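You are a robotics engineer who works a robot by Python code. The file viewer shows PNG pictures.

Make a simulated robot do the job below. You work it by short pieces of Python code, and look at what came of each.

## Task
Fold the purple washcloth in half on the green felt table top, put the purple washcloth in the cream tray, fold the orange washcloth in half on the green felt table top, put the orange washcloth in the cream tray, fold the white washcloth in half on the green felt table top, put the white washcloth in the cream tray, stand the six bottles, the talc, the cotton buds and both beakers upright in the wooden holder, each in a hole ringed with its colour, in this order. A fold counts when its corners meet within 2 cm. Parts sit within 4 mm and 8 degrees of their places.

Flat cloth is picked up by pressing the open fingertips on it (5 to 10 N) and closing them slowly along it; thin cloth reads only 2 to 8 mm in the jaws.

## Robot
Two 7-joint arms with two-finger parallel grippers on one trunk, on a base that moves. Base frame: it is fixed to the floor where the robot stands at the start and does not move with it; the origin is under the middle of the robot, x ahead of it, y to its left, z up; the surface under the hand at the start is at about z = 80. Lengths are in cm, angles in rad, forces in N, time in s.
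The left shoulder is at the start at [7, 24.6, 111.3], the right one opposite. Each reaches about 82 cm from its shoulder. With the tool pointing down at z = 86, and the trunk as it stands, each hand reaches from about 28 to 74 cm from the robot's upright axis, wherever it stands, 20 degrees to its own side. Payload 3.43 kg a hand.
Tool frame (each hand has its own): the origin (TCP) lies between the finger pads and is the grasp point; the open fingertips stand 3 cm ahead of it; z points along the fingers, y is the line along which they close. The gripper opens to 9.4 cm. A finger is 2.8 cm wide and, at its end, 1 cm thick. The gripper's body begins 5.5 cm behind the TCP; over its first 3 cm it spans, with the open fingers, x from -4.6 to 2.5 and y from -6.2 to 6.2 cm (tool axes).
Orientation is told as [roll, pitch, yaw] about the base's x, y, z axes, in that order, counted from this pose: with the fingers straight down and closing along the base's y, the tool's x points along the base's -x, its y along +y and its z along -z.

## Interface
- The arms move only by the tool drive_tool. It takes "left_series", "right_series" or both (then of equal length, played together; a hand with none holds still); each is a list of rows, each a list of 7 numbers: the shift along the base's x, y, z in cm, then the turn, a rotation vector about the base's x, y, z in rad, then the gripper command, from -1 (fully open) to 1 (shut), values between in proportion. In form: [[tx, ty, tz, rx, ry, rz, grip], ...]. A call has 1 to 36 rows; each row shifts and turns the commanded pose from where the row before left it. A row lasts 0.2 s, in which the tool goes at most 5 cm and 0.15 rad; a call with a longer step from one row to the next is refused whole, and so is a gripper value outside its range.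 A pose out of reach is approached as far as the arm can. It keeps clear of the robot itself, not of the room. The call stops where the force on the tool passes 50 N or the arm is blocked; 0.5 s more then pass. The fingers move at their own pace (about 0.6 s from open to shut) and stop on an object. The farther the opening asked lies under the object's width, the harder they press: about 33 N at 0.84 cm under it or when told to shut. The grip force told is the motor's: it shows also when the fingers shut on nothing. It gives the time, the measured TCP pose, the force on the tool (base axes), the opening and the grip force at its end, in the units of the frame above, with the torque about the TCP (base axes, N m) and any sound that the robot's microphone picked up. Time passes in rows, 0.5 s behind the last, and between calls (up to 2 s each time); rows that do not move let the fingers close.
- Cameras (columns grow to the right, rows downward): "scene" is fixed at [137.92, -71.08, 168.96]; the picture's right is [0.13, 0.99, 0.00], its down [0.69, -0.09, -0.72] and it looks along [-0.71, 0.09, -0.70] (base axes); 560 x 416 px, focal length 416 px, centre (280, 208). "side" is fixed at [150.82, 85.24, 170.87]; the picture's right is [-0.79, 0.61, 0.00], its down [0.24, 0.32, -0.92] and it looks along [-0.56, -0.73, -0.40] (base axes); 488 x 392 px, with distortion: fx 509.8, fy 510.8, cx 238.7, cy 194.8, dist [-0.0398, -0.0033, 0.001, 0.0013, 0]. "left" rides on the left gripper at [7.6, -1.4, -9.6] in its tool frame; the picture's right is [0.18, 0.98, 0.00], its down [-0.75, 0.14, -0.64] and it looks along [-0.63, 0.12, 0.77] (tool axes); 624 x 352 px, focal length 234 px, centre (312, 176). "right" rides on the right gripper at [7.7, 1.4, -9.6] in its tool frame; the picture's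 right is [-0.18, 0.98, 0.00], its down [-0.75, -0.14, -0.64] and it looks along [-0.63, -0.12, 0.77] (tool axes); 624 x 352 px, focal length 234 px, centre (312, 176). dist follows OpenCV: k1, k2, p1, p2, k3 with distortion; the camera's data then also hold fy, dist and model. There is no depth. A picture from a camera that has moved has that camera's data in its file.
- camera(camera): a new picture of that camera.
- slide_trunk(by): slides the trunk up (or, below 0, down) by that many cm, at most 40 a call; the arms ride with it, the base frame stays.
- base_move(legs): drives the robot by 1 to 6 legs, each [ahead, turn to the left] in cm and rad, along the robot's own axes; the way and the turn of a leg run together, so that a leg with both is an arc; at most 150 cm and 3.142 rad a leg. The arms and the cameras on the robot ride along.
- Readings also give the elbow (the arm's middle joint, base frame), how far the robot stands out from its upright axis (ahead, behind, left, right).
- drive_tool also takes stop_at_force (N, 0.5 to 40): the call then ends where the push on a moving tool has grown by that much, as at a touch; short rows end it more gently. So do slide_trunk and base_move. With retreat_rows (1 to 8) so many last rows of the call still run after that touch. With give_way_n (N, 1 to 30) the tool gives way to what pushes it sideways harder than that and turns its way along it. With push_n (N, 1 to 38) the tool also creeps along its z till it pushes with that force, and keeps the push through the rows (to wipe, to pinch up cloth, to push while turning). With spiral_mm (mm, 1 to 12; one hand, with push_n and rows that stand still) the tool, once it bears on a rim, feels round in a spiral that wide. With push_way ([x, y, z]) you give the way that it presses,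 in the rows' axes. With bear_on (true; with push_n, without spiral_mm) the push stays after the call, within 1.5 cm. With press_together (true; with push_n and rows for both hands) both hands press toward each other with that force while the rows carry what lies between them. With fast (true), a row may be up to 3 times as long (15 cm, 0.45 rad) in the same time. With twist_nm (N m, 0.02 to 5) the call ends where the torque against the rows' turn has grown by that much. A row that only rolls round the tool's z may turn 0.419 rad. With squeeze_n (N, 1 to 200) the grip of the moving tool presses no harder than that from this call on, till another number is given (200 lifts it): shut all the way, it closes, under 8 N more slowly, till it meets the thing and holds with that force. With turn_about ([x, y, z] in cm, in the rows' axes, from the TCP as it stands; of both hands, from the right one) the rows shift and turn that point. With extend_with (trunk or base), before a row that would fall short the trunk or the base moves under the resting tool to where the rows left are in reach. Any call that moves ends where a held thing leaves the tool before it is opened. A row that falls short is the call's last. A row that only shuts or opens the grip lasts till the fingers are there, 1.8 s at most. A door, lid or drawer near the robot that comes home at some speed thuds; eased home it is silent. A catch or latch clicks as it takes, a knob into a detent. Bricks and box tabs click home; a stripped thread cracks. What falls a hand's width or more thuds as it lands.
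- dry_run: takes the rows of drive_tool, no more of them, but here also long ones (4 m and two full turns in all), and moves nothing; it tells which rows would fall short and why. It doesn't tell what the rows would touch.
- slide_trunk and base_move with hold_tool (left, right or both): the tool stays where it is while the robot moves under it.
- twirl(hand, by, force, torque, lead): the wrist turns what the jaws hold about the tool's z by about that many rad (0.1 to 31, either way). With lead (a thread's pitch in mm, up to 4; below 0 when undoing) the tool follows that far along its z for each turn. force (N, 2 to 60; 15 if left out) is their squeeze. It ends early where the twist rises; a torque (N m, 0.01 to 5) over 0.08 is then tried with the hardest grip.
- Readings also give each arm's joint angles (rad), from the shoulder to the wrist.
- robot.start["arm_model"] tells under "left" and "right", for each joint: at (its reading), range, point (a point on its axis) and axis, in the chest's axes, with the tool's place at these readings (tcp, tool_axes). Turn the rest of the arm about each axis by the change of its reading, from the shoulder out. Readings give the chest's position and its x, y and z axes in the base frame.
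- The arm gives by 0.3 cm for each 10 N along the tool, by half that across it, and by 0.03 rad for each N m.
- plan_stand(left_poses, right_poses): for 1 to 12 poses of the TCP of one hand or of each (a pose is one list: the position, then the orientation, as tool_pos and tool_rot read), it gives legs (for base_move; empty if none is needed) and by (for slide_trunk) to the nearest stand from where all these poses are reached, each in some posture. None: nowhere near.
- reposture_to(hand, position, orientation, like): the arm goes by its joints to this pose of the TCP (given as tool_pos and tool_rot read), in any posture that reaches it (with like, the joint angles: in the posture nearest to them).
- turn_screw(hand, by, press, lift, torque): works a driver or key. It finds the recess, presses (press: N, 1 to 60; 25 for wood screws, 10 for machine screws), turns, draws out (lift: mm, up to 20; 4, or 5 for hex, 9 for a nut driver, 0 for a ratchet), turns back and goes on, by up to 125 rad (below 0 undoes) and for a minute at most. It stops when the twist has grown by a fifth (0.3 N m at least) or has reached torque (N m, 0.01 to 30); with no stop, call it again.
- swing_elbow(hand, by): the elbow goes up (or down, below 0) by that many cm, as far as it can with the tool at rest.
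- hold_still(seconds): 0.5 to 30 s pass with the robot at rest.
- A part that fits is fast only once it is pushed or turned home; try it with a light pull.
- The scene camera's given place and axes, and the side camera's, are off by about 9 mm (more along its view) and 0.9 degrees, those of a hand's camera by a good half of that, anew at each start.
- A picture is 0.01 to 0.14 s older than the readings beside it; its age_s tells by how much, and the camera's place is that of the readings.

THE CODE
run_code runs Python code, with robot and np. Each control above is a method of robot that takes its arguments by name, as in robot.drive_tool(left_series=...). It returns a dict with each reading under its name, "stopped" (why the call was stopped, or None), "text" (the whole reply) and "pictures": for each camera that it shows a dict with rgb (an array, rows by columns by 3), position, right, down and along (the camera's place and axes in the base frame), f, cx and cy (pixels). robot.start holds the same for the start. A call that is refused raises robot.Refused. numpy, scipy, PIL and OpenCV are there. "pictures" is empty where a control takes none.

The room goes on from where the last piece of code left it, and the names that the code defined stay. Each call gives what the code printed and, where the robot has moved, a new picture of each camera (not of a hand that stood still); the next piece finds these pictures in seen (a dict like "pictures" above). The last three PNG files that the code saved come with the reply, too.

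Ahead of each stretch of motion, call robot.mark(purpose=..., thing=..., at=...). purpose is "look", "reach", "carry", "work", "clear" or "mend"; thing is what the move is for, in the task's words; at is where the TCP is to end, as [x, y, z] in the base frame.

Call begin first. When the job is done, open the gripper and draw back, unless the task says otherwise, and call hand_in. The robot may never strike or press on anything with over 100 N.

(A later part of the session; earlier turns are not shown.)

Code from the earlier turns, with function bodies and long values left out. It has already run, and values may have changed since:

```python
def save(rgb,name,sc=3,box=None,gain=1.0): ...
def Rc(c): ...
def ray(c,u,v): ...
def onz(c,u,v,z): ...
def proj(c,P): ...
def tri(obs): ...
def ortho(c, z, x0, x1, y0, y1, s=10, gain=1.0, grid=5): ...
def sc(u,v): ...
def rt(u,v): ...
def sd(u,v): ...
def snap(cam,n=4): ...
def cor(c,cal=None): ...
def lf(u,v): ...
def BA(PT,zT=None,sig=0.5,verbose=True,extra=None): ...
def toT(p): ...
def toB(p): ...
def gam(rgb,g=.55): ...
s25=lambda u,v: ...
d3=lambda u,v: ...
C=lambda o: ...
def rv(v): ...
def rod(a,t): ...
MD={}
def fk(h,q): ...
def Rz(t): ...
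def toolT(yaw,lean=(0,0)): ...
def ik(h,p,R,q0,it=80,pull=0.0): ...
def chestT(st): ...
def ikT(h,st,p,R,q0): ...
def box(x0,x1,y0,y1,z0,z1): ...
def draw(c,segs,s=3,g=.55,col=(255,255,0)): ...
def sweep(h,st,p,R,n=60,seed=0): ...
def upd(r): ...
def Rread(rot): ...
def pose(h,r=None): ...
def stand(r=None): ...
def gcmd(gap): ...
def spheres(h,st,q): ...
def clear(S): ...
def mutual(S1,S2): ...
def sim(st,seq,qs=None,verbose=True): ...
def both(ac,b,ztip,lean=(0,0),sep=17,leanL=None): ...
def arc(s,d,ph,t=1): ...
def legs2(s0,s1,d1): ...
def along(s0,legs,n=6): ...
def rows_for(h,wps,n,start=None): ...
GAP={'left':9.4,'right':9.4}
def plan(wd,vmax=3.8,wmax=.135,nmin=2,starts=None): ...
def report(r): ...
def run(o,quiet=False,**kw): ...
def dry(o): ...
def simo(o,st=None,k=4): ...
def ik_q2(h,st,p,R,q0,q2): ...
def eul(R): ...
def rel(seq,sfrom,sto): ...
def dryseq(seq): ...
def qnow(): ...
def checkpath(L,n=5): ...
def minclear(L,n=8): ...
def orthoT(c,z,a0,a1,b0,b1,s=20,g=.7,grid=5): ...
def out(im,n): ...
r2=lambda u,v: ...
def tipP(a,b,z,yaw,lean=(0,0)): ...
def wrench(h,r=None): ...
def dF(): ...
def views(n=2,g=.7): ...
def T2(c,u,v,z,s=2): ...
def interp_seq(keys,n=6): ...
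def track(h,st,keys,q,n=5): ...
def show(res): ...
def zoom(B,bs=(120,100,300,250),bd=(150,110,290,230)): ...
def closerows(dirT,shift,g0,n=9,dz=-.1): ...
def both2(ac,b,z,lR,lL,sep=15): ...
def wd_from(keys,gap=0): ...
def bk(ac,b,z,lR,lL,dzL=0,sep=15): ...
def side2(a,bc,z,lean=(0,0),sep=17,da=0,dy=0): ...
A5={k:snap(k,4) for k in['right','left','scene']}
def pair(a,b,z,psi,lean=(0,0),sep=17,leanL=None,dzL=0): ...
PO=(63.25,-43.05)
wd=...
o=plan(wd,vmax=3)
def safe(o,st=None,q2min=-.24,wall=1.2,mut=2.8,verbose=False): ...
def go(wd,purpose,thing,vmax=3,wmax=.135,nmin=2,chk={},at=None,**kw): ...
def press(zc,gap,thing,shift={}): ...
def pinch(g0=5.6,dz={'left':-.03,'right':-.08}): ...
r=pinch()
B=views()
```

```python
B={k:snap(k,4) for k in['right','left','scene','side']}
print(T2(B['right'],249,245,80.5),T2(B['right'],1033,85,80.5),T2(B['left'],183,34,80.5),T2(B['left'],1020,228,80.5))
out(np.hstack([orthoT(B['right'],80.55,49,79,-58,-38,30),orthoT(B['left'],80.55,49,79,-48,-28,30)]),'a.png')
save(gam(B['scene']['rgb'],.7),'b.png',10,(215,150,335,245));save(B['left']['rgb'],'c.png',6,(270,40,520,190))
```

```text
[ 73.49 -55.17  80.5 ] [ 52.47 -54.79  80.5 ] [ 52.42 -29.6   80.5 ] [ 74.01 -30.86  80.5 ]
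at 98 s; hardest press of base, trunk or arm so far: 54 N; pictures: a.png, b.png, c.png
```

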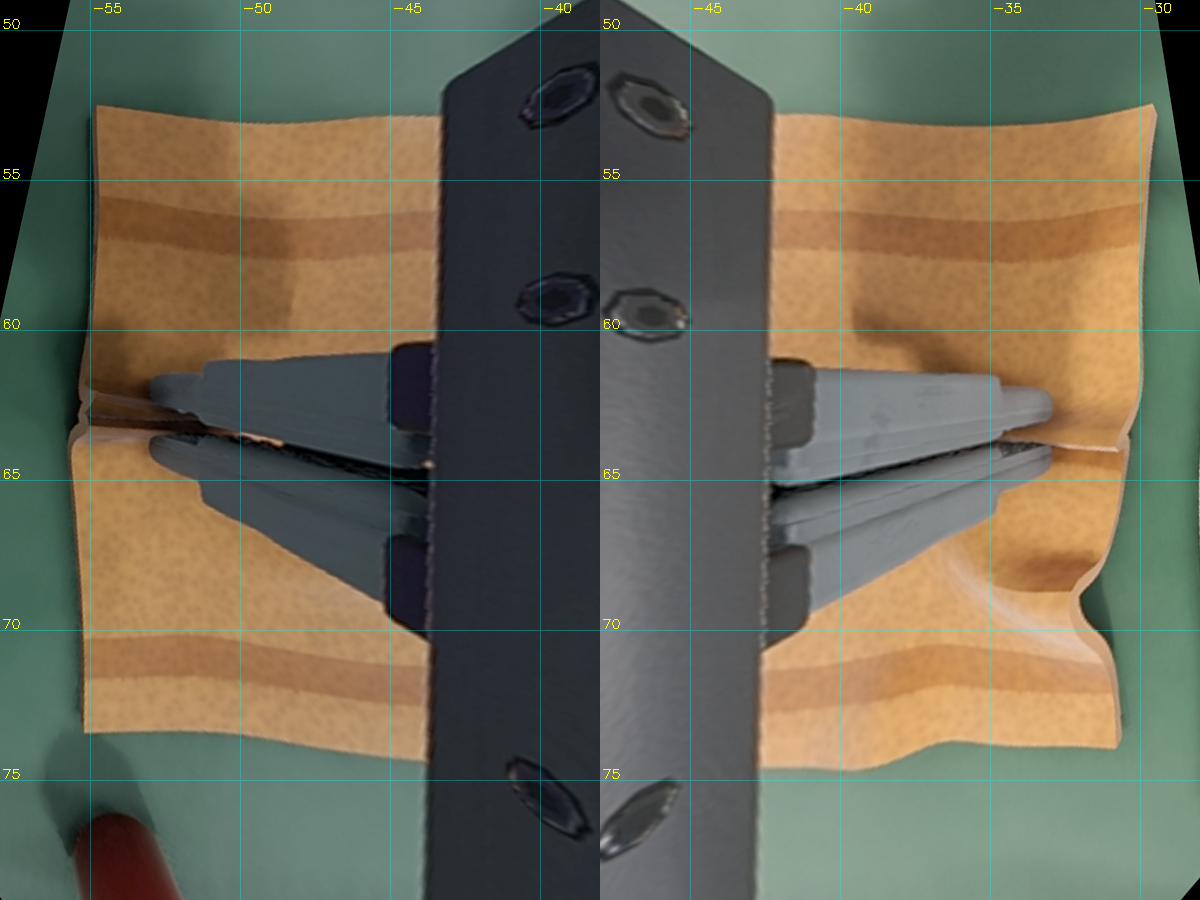

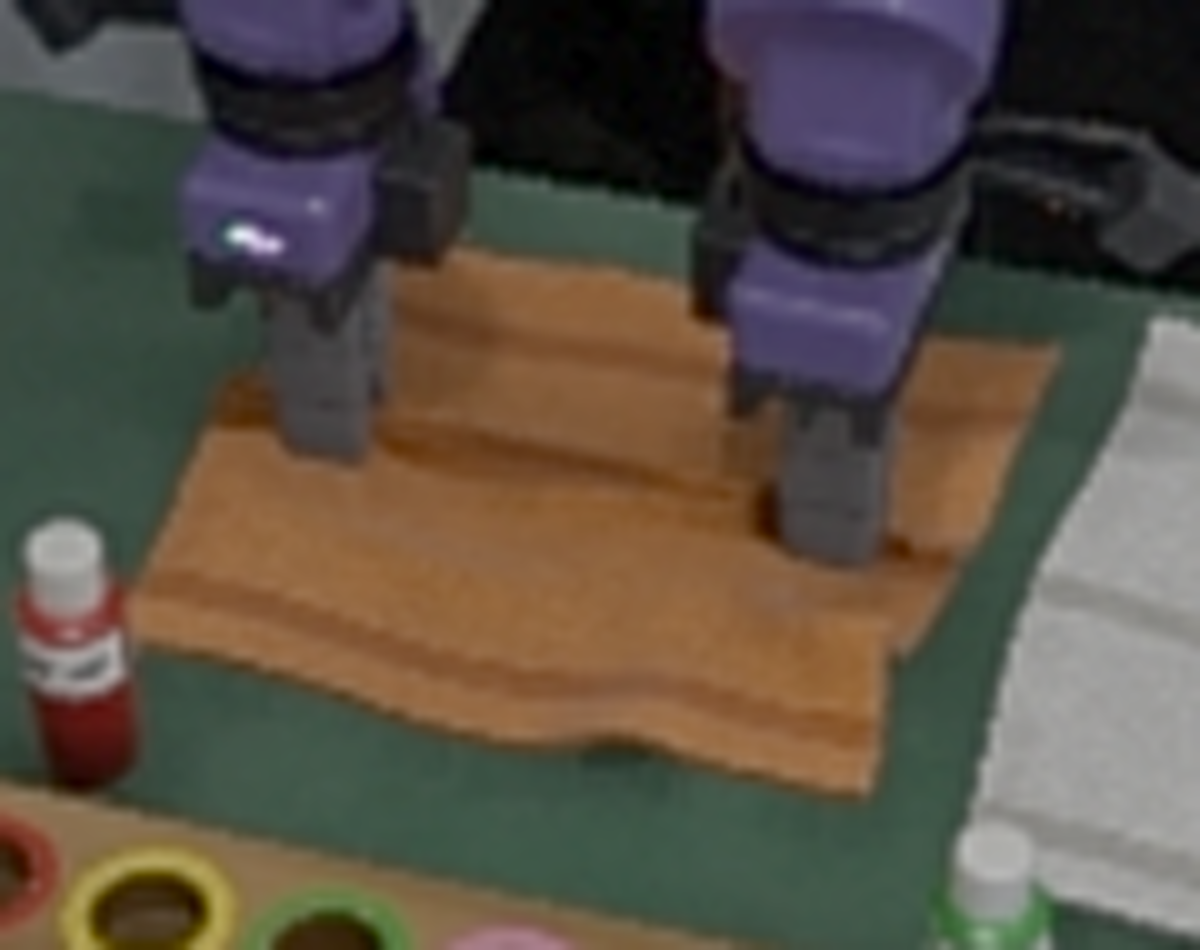

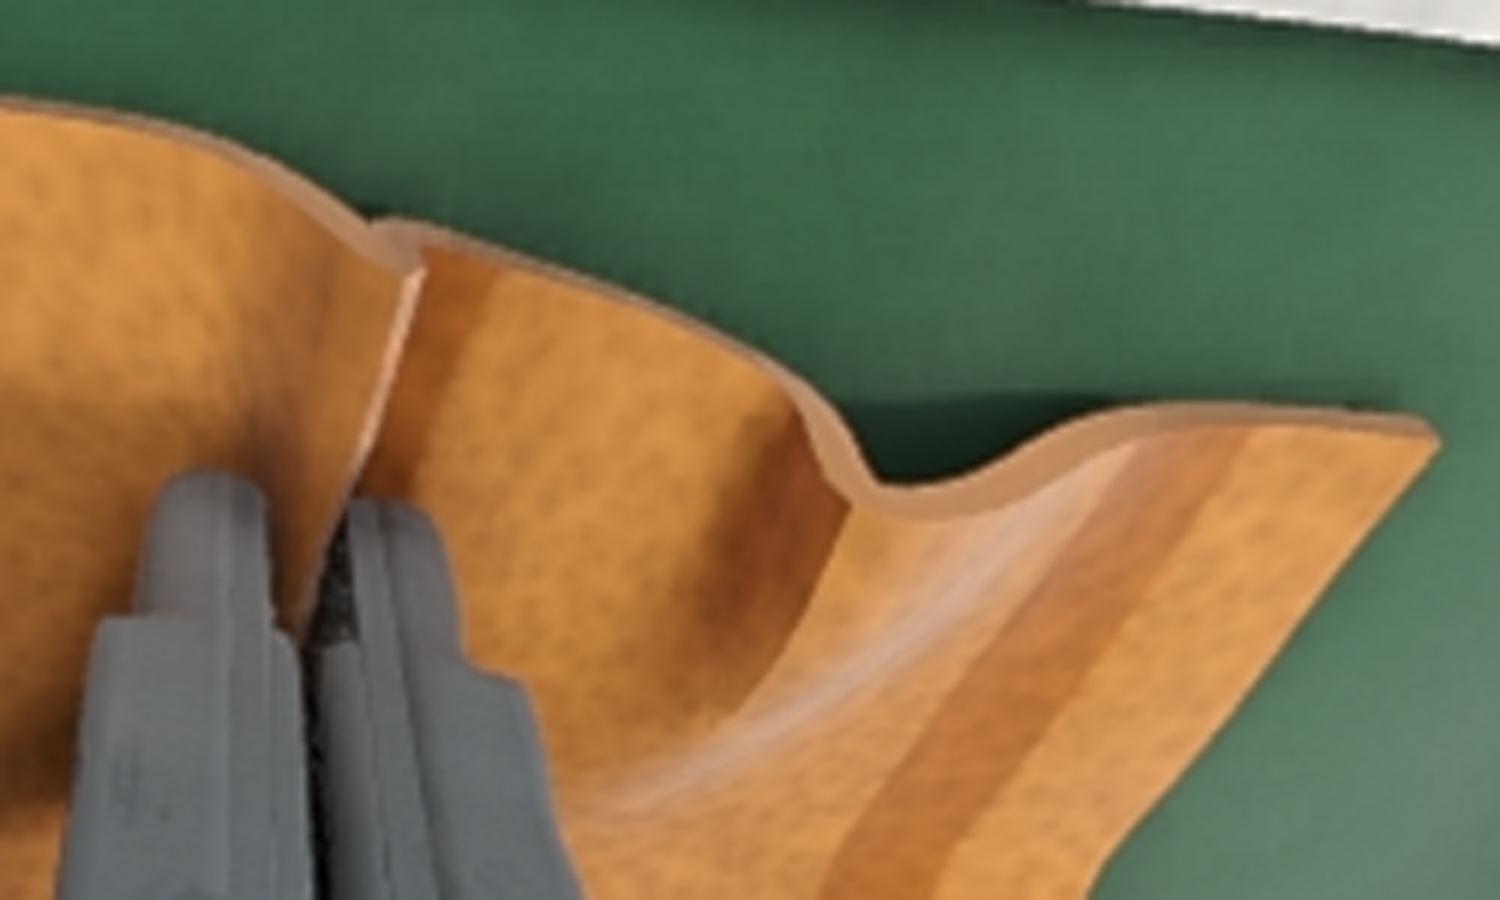

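```python
wd=wd_from([(.5,pair(62.6,-43.03,87.3,88.8,(2,0),16.9),0),(1,pair(57.3,-43.03,92.3,88.8,(8,0),16.9),0)])
r=go(wd,'work','orange washcloth',vmax=1.4)
if r: print(r['left_grasp_force'],r['right_grasp_force']);B=views(1);zoom(B,(200,110,350,250),(160,130,300,260))
```

```text
safe True {'q2': -0.07, 'wall': 2.2, 'rail': 10.0, 'mut': 5.7, 'e': 0.0, 'q4': 1.9}
dry: 14 rows; every row is in reach
t 100.8 stopped: None stand [ 22.4 -35.   -8.5 117.2]
  left tcp [ 58.08 -34.67  95.02] tip [ 57.68 -34.66  92.05] gap 0.52 F [ 3.84 -4.91  2.4 ] M [0.18 0.41 0.03] el [ 53.8 -12.  137.6] q [ 2.43  0.16  0.7   2.11 -0.46 -0.89 -0.12] {'wall': '45.2wr', 'rail': '40.8wr'}
  right tcp [ 57.52 -51.52  94.93] tip [ 57.11 -51.52  91.96] gap 0.72 F [-0.1   3.42 -0.8 ] M [ 0.13 -0.15  0.11] el [ 45.7 -76.7 130.6] q [ 2.19  0.55  0.85  2.13 -0.77 -1.27 -0.12] {'wall': '2.4el', 'rail': '13.1sh'}
  > left joints allow a turn about the tool's z of: [4.189, -2.269] / right joints allow a turn about the tool's z of: [4.189, -3.84] / hardest press of base, trunk or arm so far: 54 N / stops so far: 1
32.9 19.7
at 102 s; hardest press of base, trunk or arm so far: 54 N; pictures: scene, right, left, side, a.png, b.png, c.png
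```

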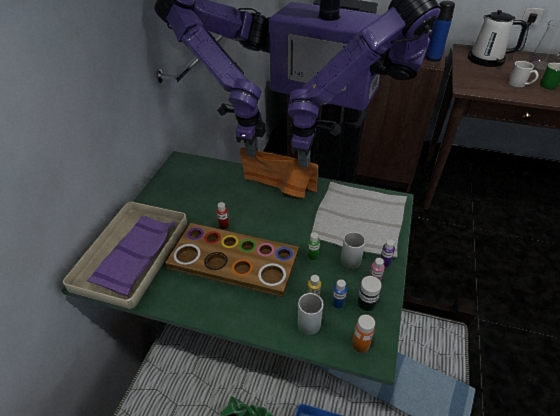

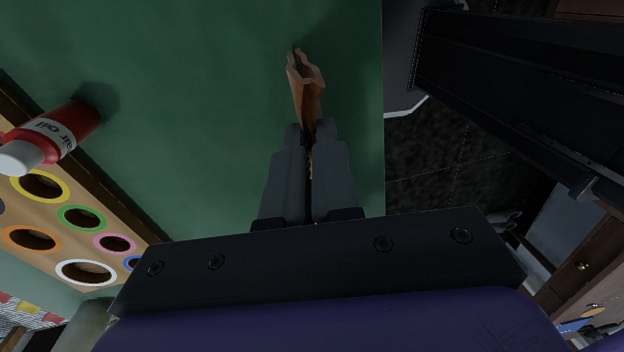

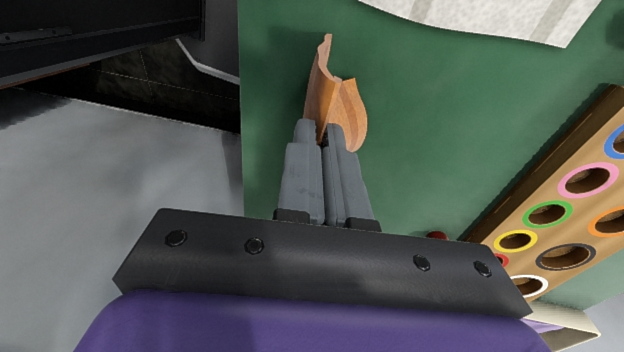

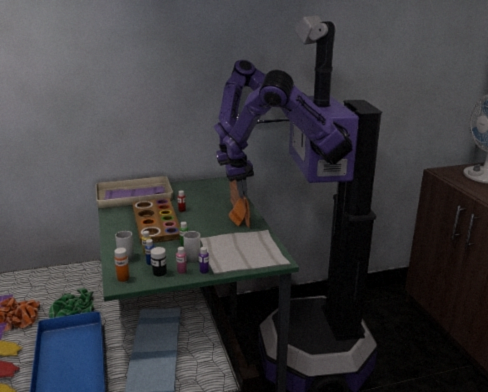

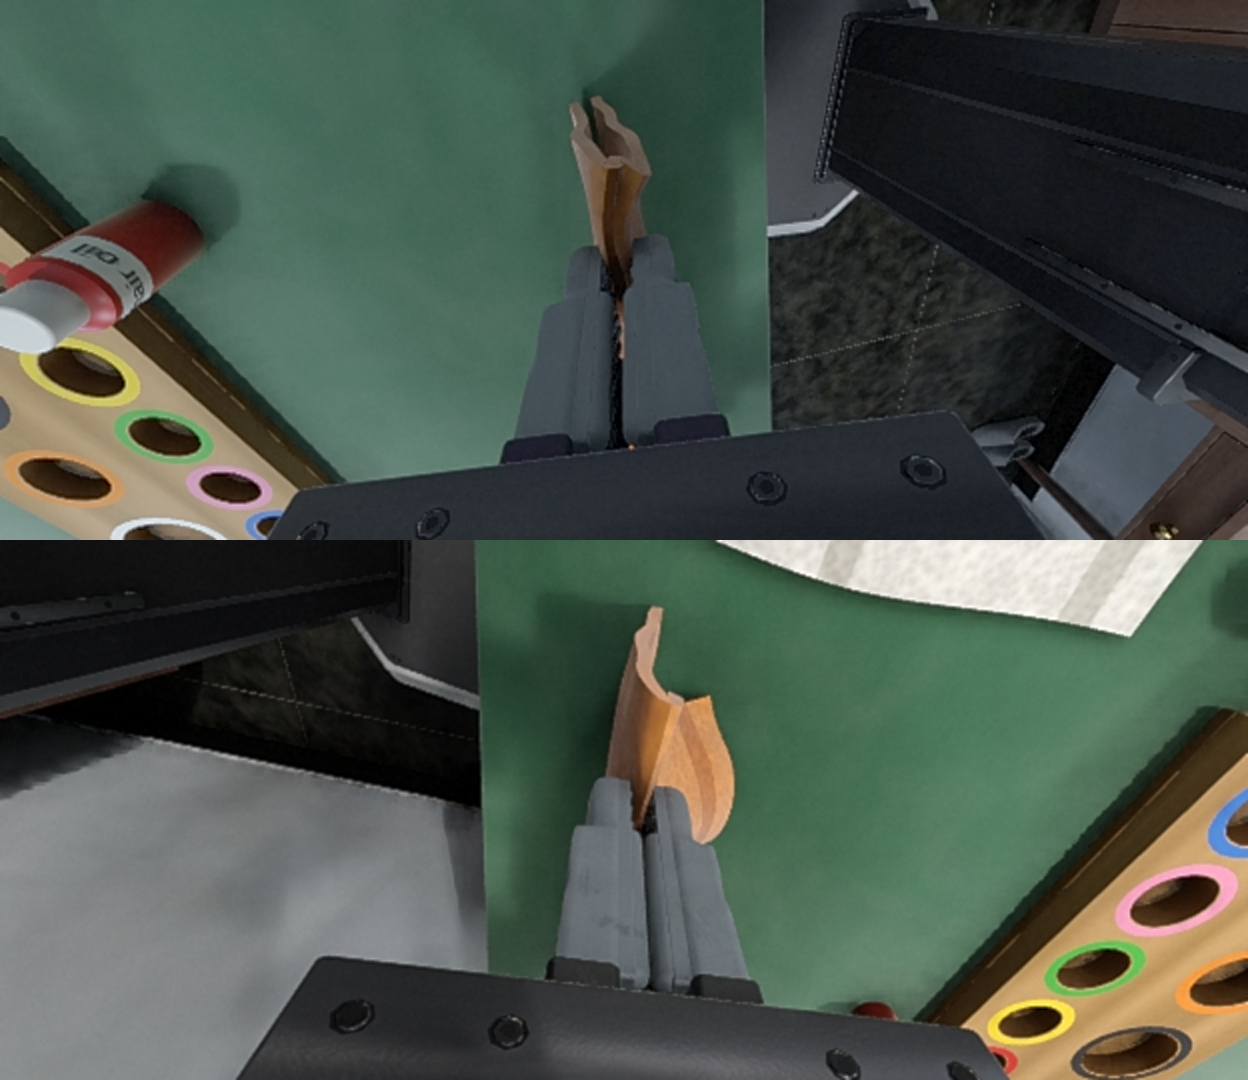

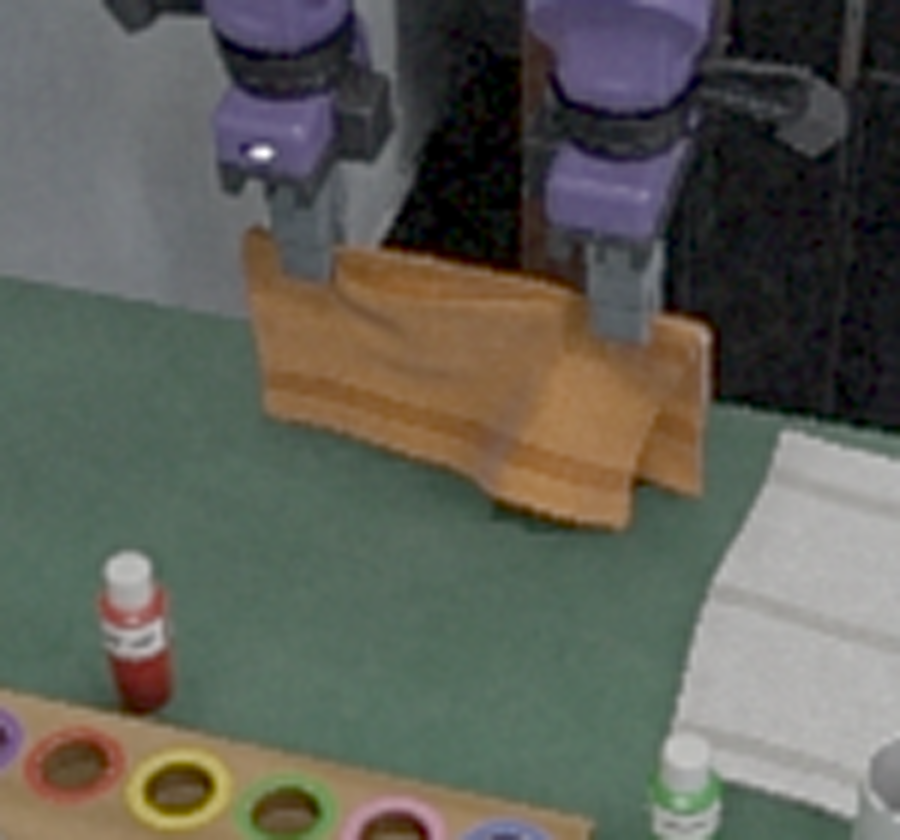

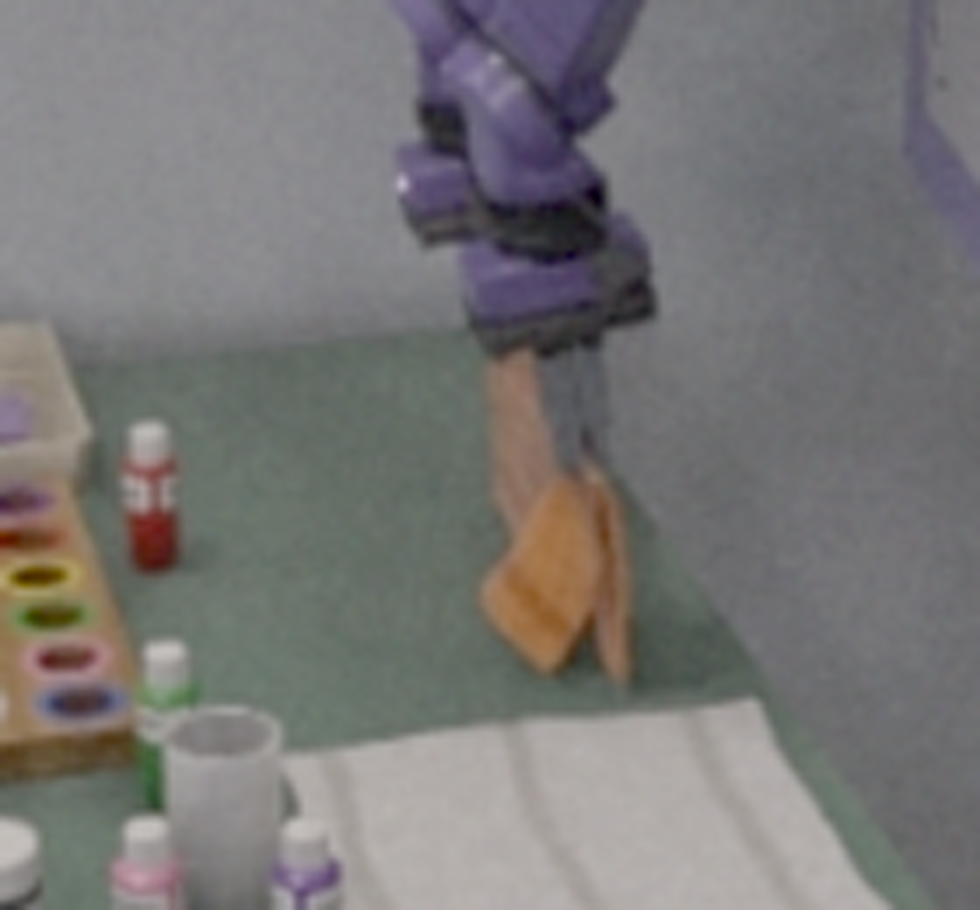

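```python
wd=wd_from([(.5,pair(64,-43.03,93.2,88.8,(4,0),16.3),0),(1,pair(70.5,-43.03,93,88.8,(0,0),16.2),0)])
r=go(wd,'mend','orange washcloth',vmax=1.6)
if r: print(r['left_grasp_force'],r['right_grasp_force']);B=views(1);zoom(B,(200,120,350,260),(160,130,300,260))
```

```text
safe True {'q2': 0.16, 'wall': 2.4, 'rail': 13.1, 'mut': 5.0, 'e': 0.0, 'q4': 1.7}
dry: 11 rows; every row is in reach
t 104.5 stopped: None stand [ 22.4 -35.   -8.5 117.3]
  left tcp [ 70.65 -34.79  95.99] tip [ 70.63 -34.78  92.99] gap 0.52 F [ 3.41 -1.2   3.1 ] M [0.27 0.56 0.04] el [ 55.9 -12.4 135.1] q [ 2.32  0.15  0.63  1.76 -0.47 -1.01 -0.27] {'wall': '45.2wr', 'rail': '44.8wr'}
  right tcp [ 70.39 -51.15  95.93] tip [ 70.36 -51.16  92.93] gap 0.72 F [-0.61  0.18 -0.7 ] M [-0.08 -0.07  0.12] el [ 49.3 -73.2 128.5] q [ 2.05  0.4   0.92  1.7  -0.76 -1.33 -0.29] {'wall': '5.9el', 'rail': '13.1sh'}
  > left joints allow a turn about the tool's z of: [3.84, -2.094] / right joints allow a turn about the tool's z of: [4.014, -3.142] / hardest press of base, trunk or arm so far: 54 N / stops so far: 1
33.1 19.6
at 105 s; hardest press of base, trunk or arm so far: 54 N; pictures: scene, right, left, side, a.png, b.png, c.png
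```

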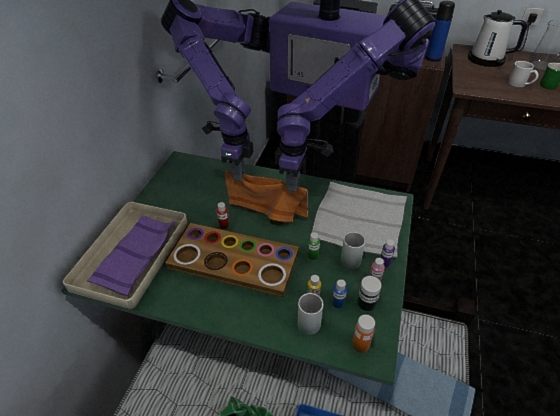

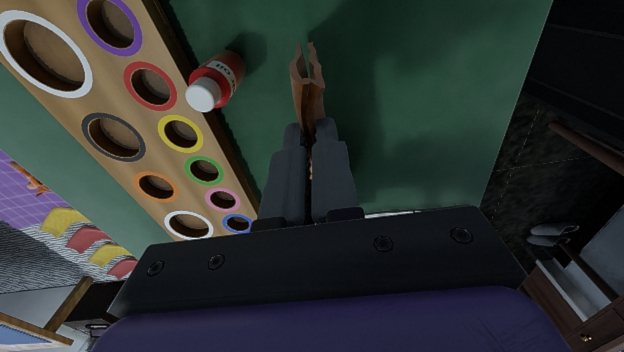

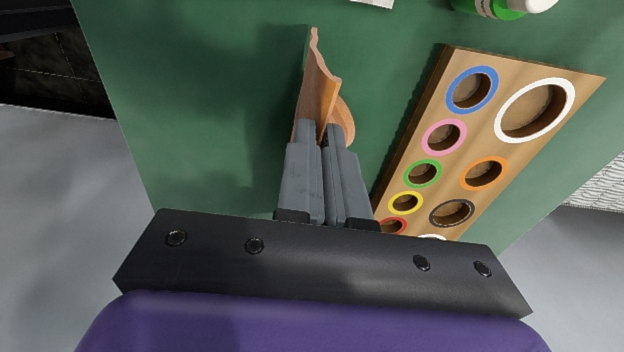

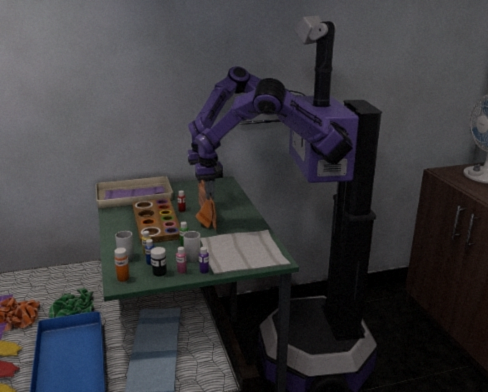

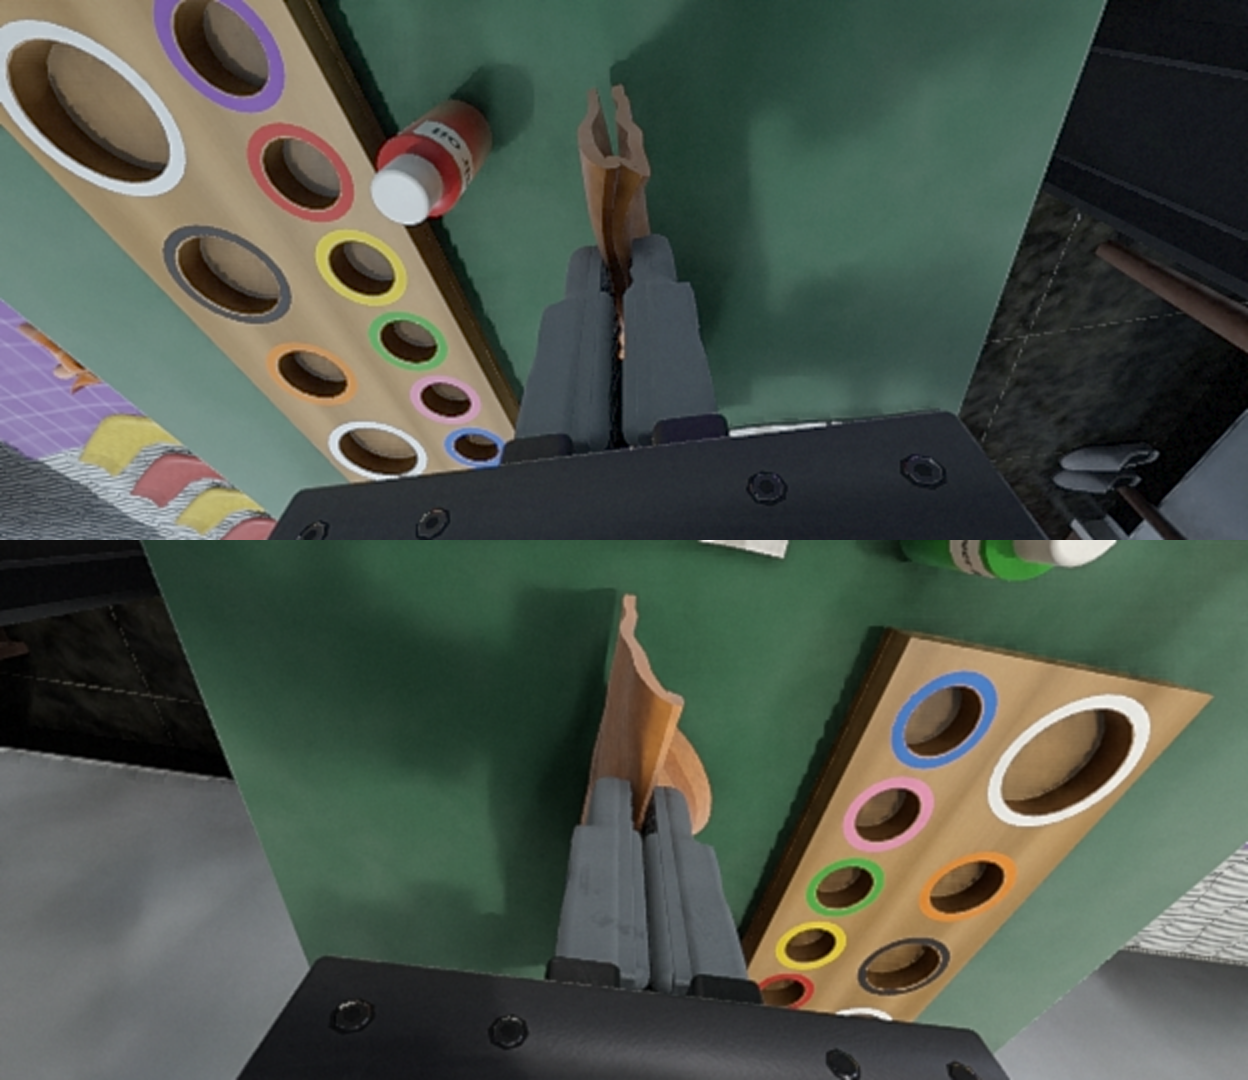

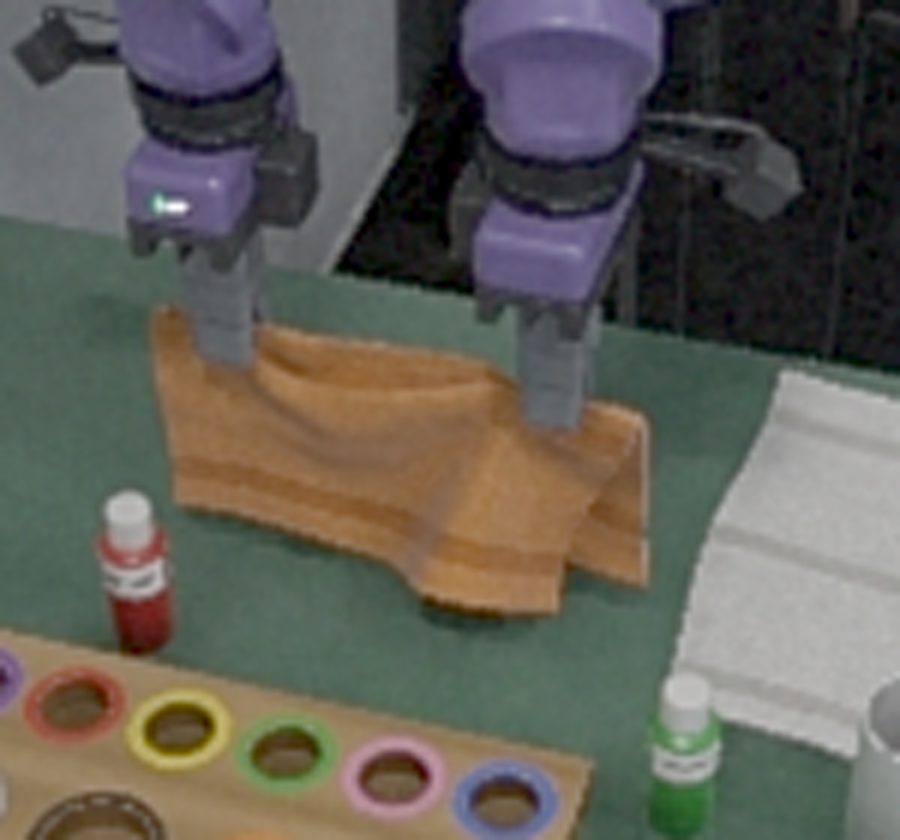

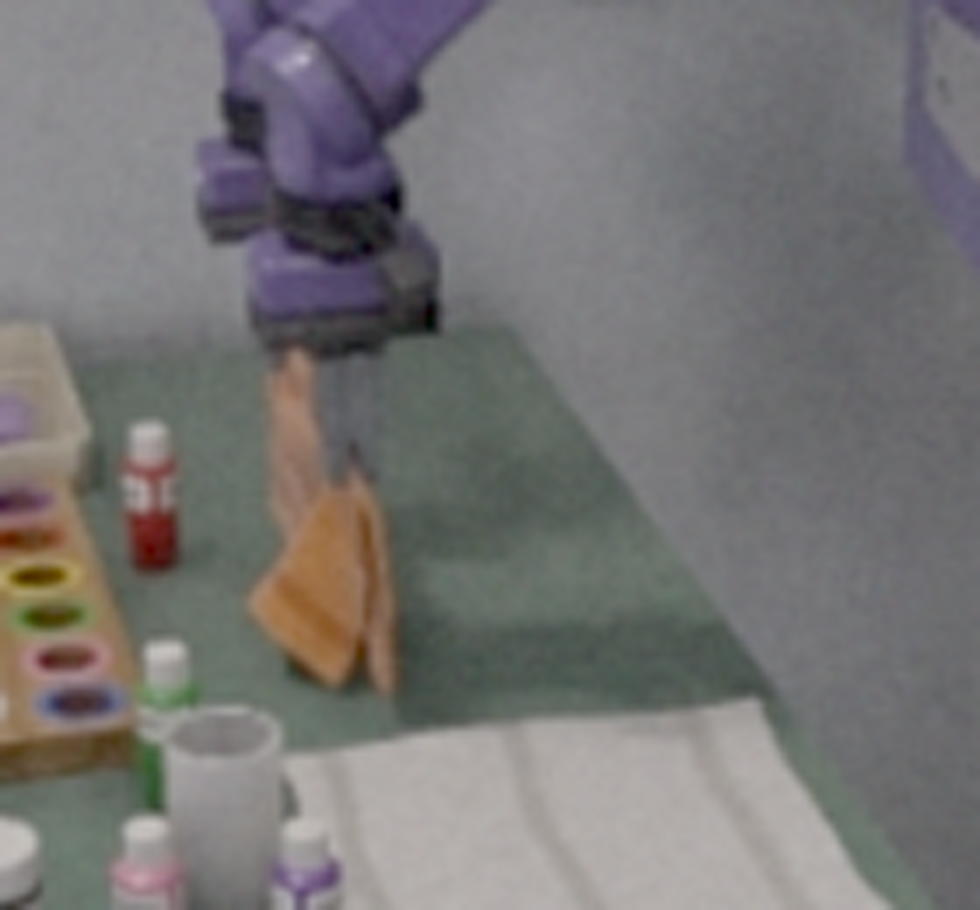

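```python
lay=[(.18,1.2,11,-1),(.42,4.8,8.8,-2),(.65,8,5.7,-3),(.85,10,2.9,-4),(1,11,1.4,-4)]
wd=wd_from([(t,pair(70.5-x,-43.03,80.3+z,88.8,(l,0),16.6),0) for t,x,z,l in lay])
r=go(wd,'work','orange washcloth',vmax=1.3)
if r: B=views(1);zoom(B,(200,120,350,260),(160,130,300,260))
```

```text
safe True {'q2': -0.24, 'wall': 4.1, 'rail': 12.3, 'mut': 5.0, 'e': 0.01, 'q4': 1.69}
dry: 18 rows; every row is in reach
t 109.1 stopped: None stand [ 22.4 -35.   -8.5 117.3]
  left tcp [ 59.41 -34.78  84.69] tip [ 59.61 -34.78  81.7 ] gap 0.52 F [ 3.97 -1.52  4.  ] M [0.22 0.68 0.06] el [ 53.3 -23.  134.7] q [ 2.34 -0.24  0.5   2.09 -0.84 -0.35  0.05] {'wall': '45.3wr', 'rail': '39.9wr'}
  right tcp [ 59.06 -51.37  84.69] tip [ 59.28 -51.37  81.7 ] gap 0.72 F [-0.19  1.   -0.5 ] M [-0.04  0.03  0.15] el [ 49.4 -74.5 126.6] q [ 2.    0.43  0.71  2.12 -1.39 -0.93  0.11] {'wall': '4.6el', 'rail': '12.3el'}
  > left joints allow a turn about the tool's z of: [3.491, -0.349] / right joints allow a turn about the tool's z of: [4.014, -3.142] / hardest press of base, trunk or arm so far: 54 N / stops so far: 1
at 109 s; hardest press of base, trunk or arm so far: 54 N; pictures: scene, right, left, side, a.png, b.png, c.png
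```

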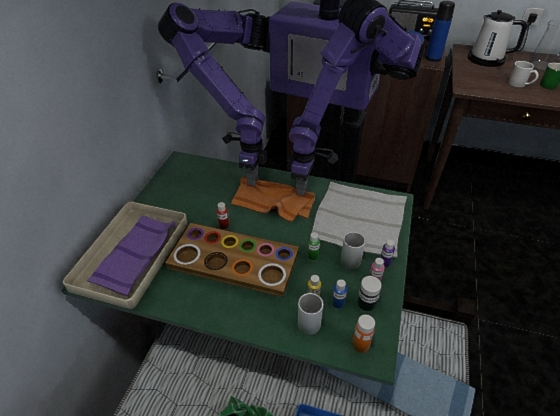

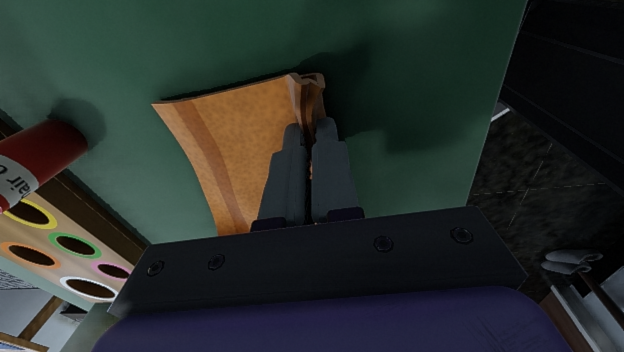

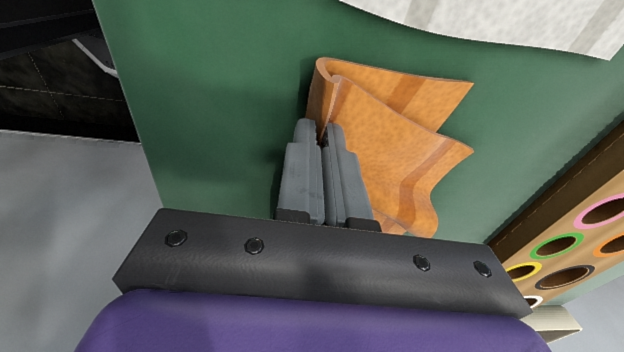

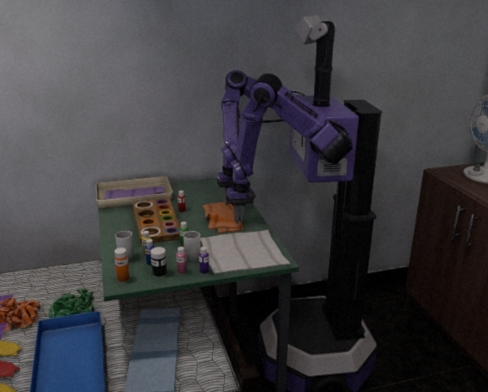

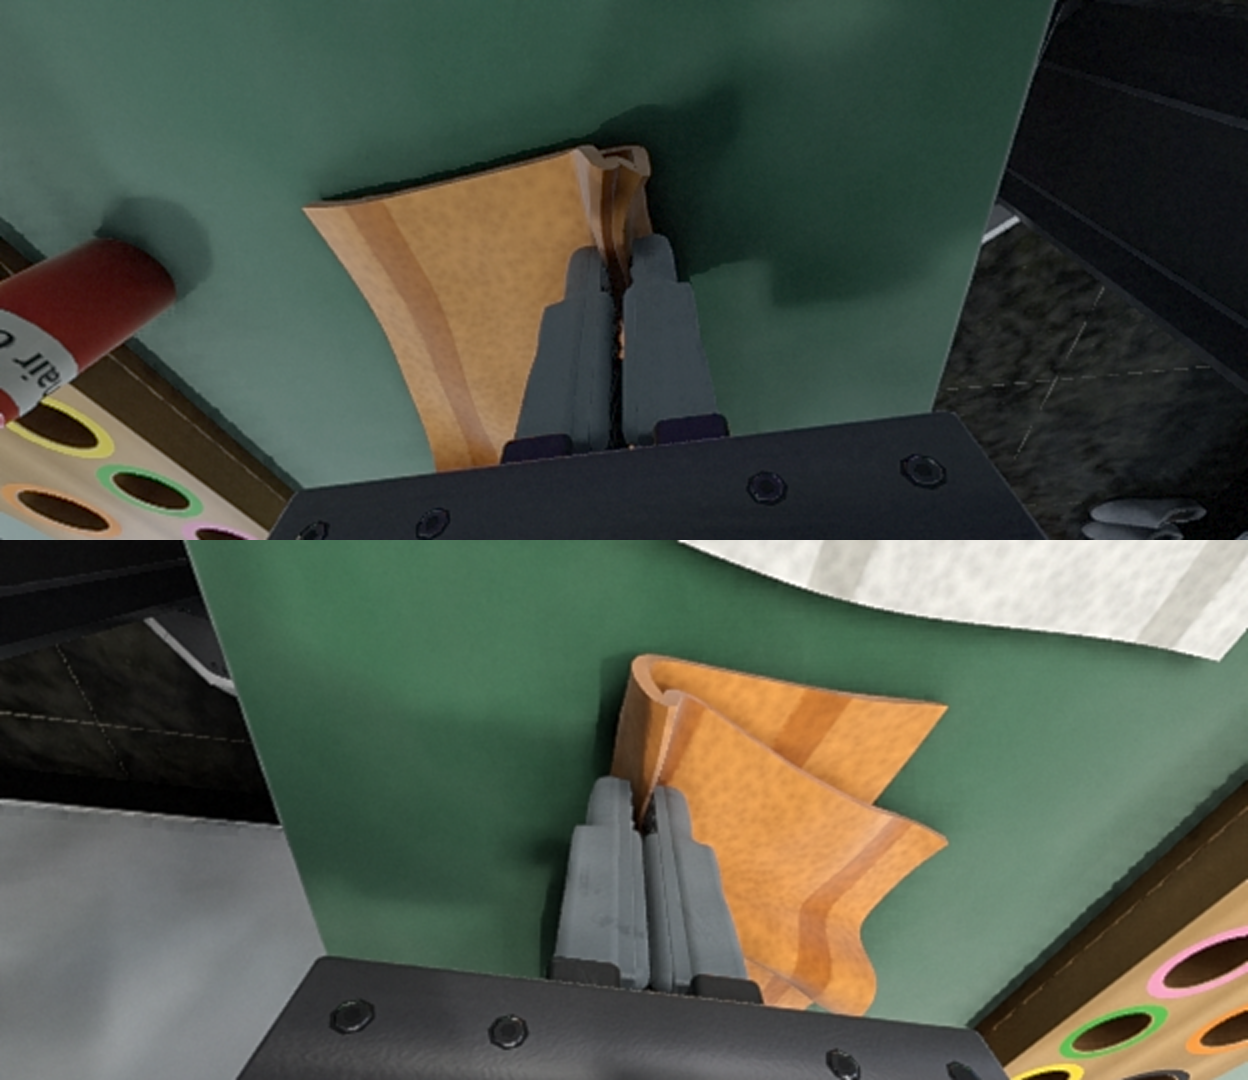

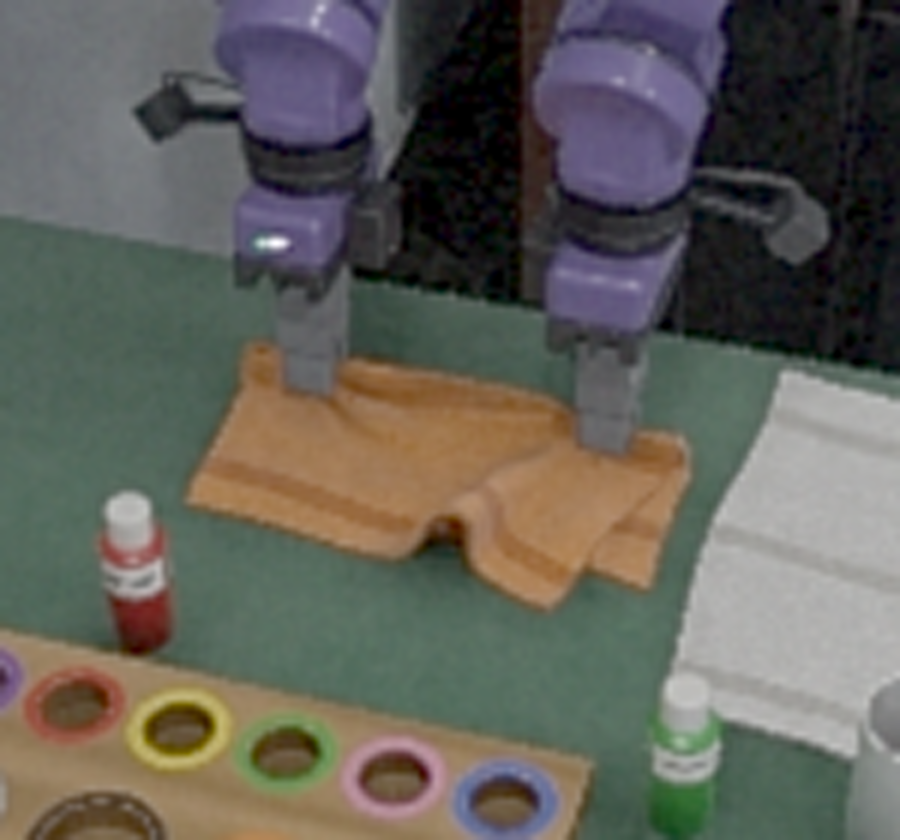

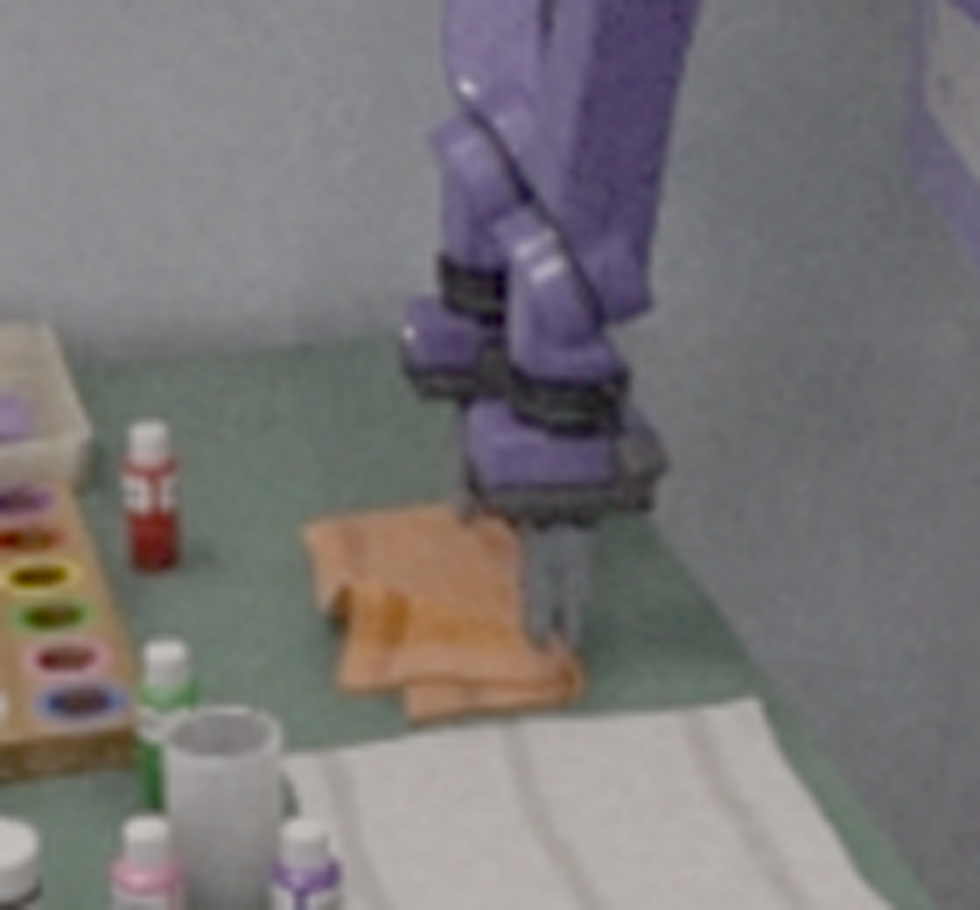

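```python
wd=wd_from([(.45,pair(59.0,-43.03,81.9,88.8,(-2,0),16.6),4.2),(1,pair(60,-43.03,87,88.8,(0,0),16.6),4.6)])
r=go(wd,'clear','orange washcloth',vmax=1.5,nmin=9,chk=dict(q2min=-.26))
if r:
    B={k:snap(k,4) for k in['right','left','scene','side']}
    out(np.hstack([orthoT(B['right'],80.9,53,77,-58,-36,30),orthoT(B['left'],80.9,53,77,-48,-26,30)]),'a.png');zoom(B,(200,120,350,260),(160,130,300,260))
```

```text
safe True {'q2': -0.24, 'wall': 3.6, 'rail': 12.3, 'mut': 5.4, 'e': 0.01, 'q4': 2.08}
dry: 11 rows; every row is in reach
t 111.7 stopped: None stand [ 22.4 -35.   -8.5 117.3]
  left tcp [ 60.21 -34.77  89.99] tip [ 60.24 -34.76  86.99] gap 4.44 F [ 3.35 -0.8   3.1 ] M [0.25 0.47 0.04] el [ 54.2 -16.5 136.5] q [ 2.38  0.    0.6   2.09 -0.7  -0.63 -0.03] {'wall': '45.2wr', 'rail': '40.2wr'}
  right tcp [ 59.88 -51.34  90.02] tip [ 59.88 -51.34  87.02] gap 4.47 F [-0.21  0.24 -0.7 ] M [-0.08 -0.09  0.12] el [ 47.7 -75.4 129. ] q [ 2.1   0.48  0.78  2.1  -1.08 -1.07 -0.05] {'wall': '3.7el', 'rail': '13.1sh'}
  > left joints allow a turn about the tool's z of: [3.491, -1.571] / right joints allow a turn about the tool's z of: [4.189, -3.142] / hardest press of base, trunk or arm so far: 54 N / stops so far: 1
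at 112 s; hardest press of base, trunk or arm so far: 54 N; pictures: scene, right, left, side, a.png, b.png, c.png
```

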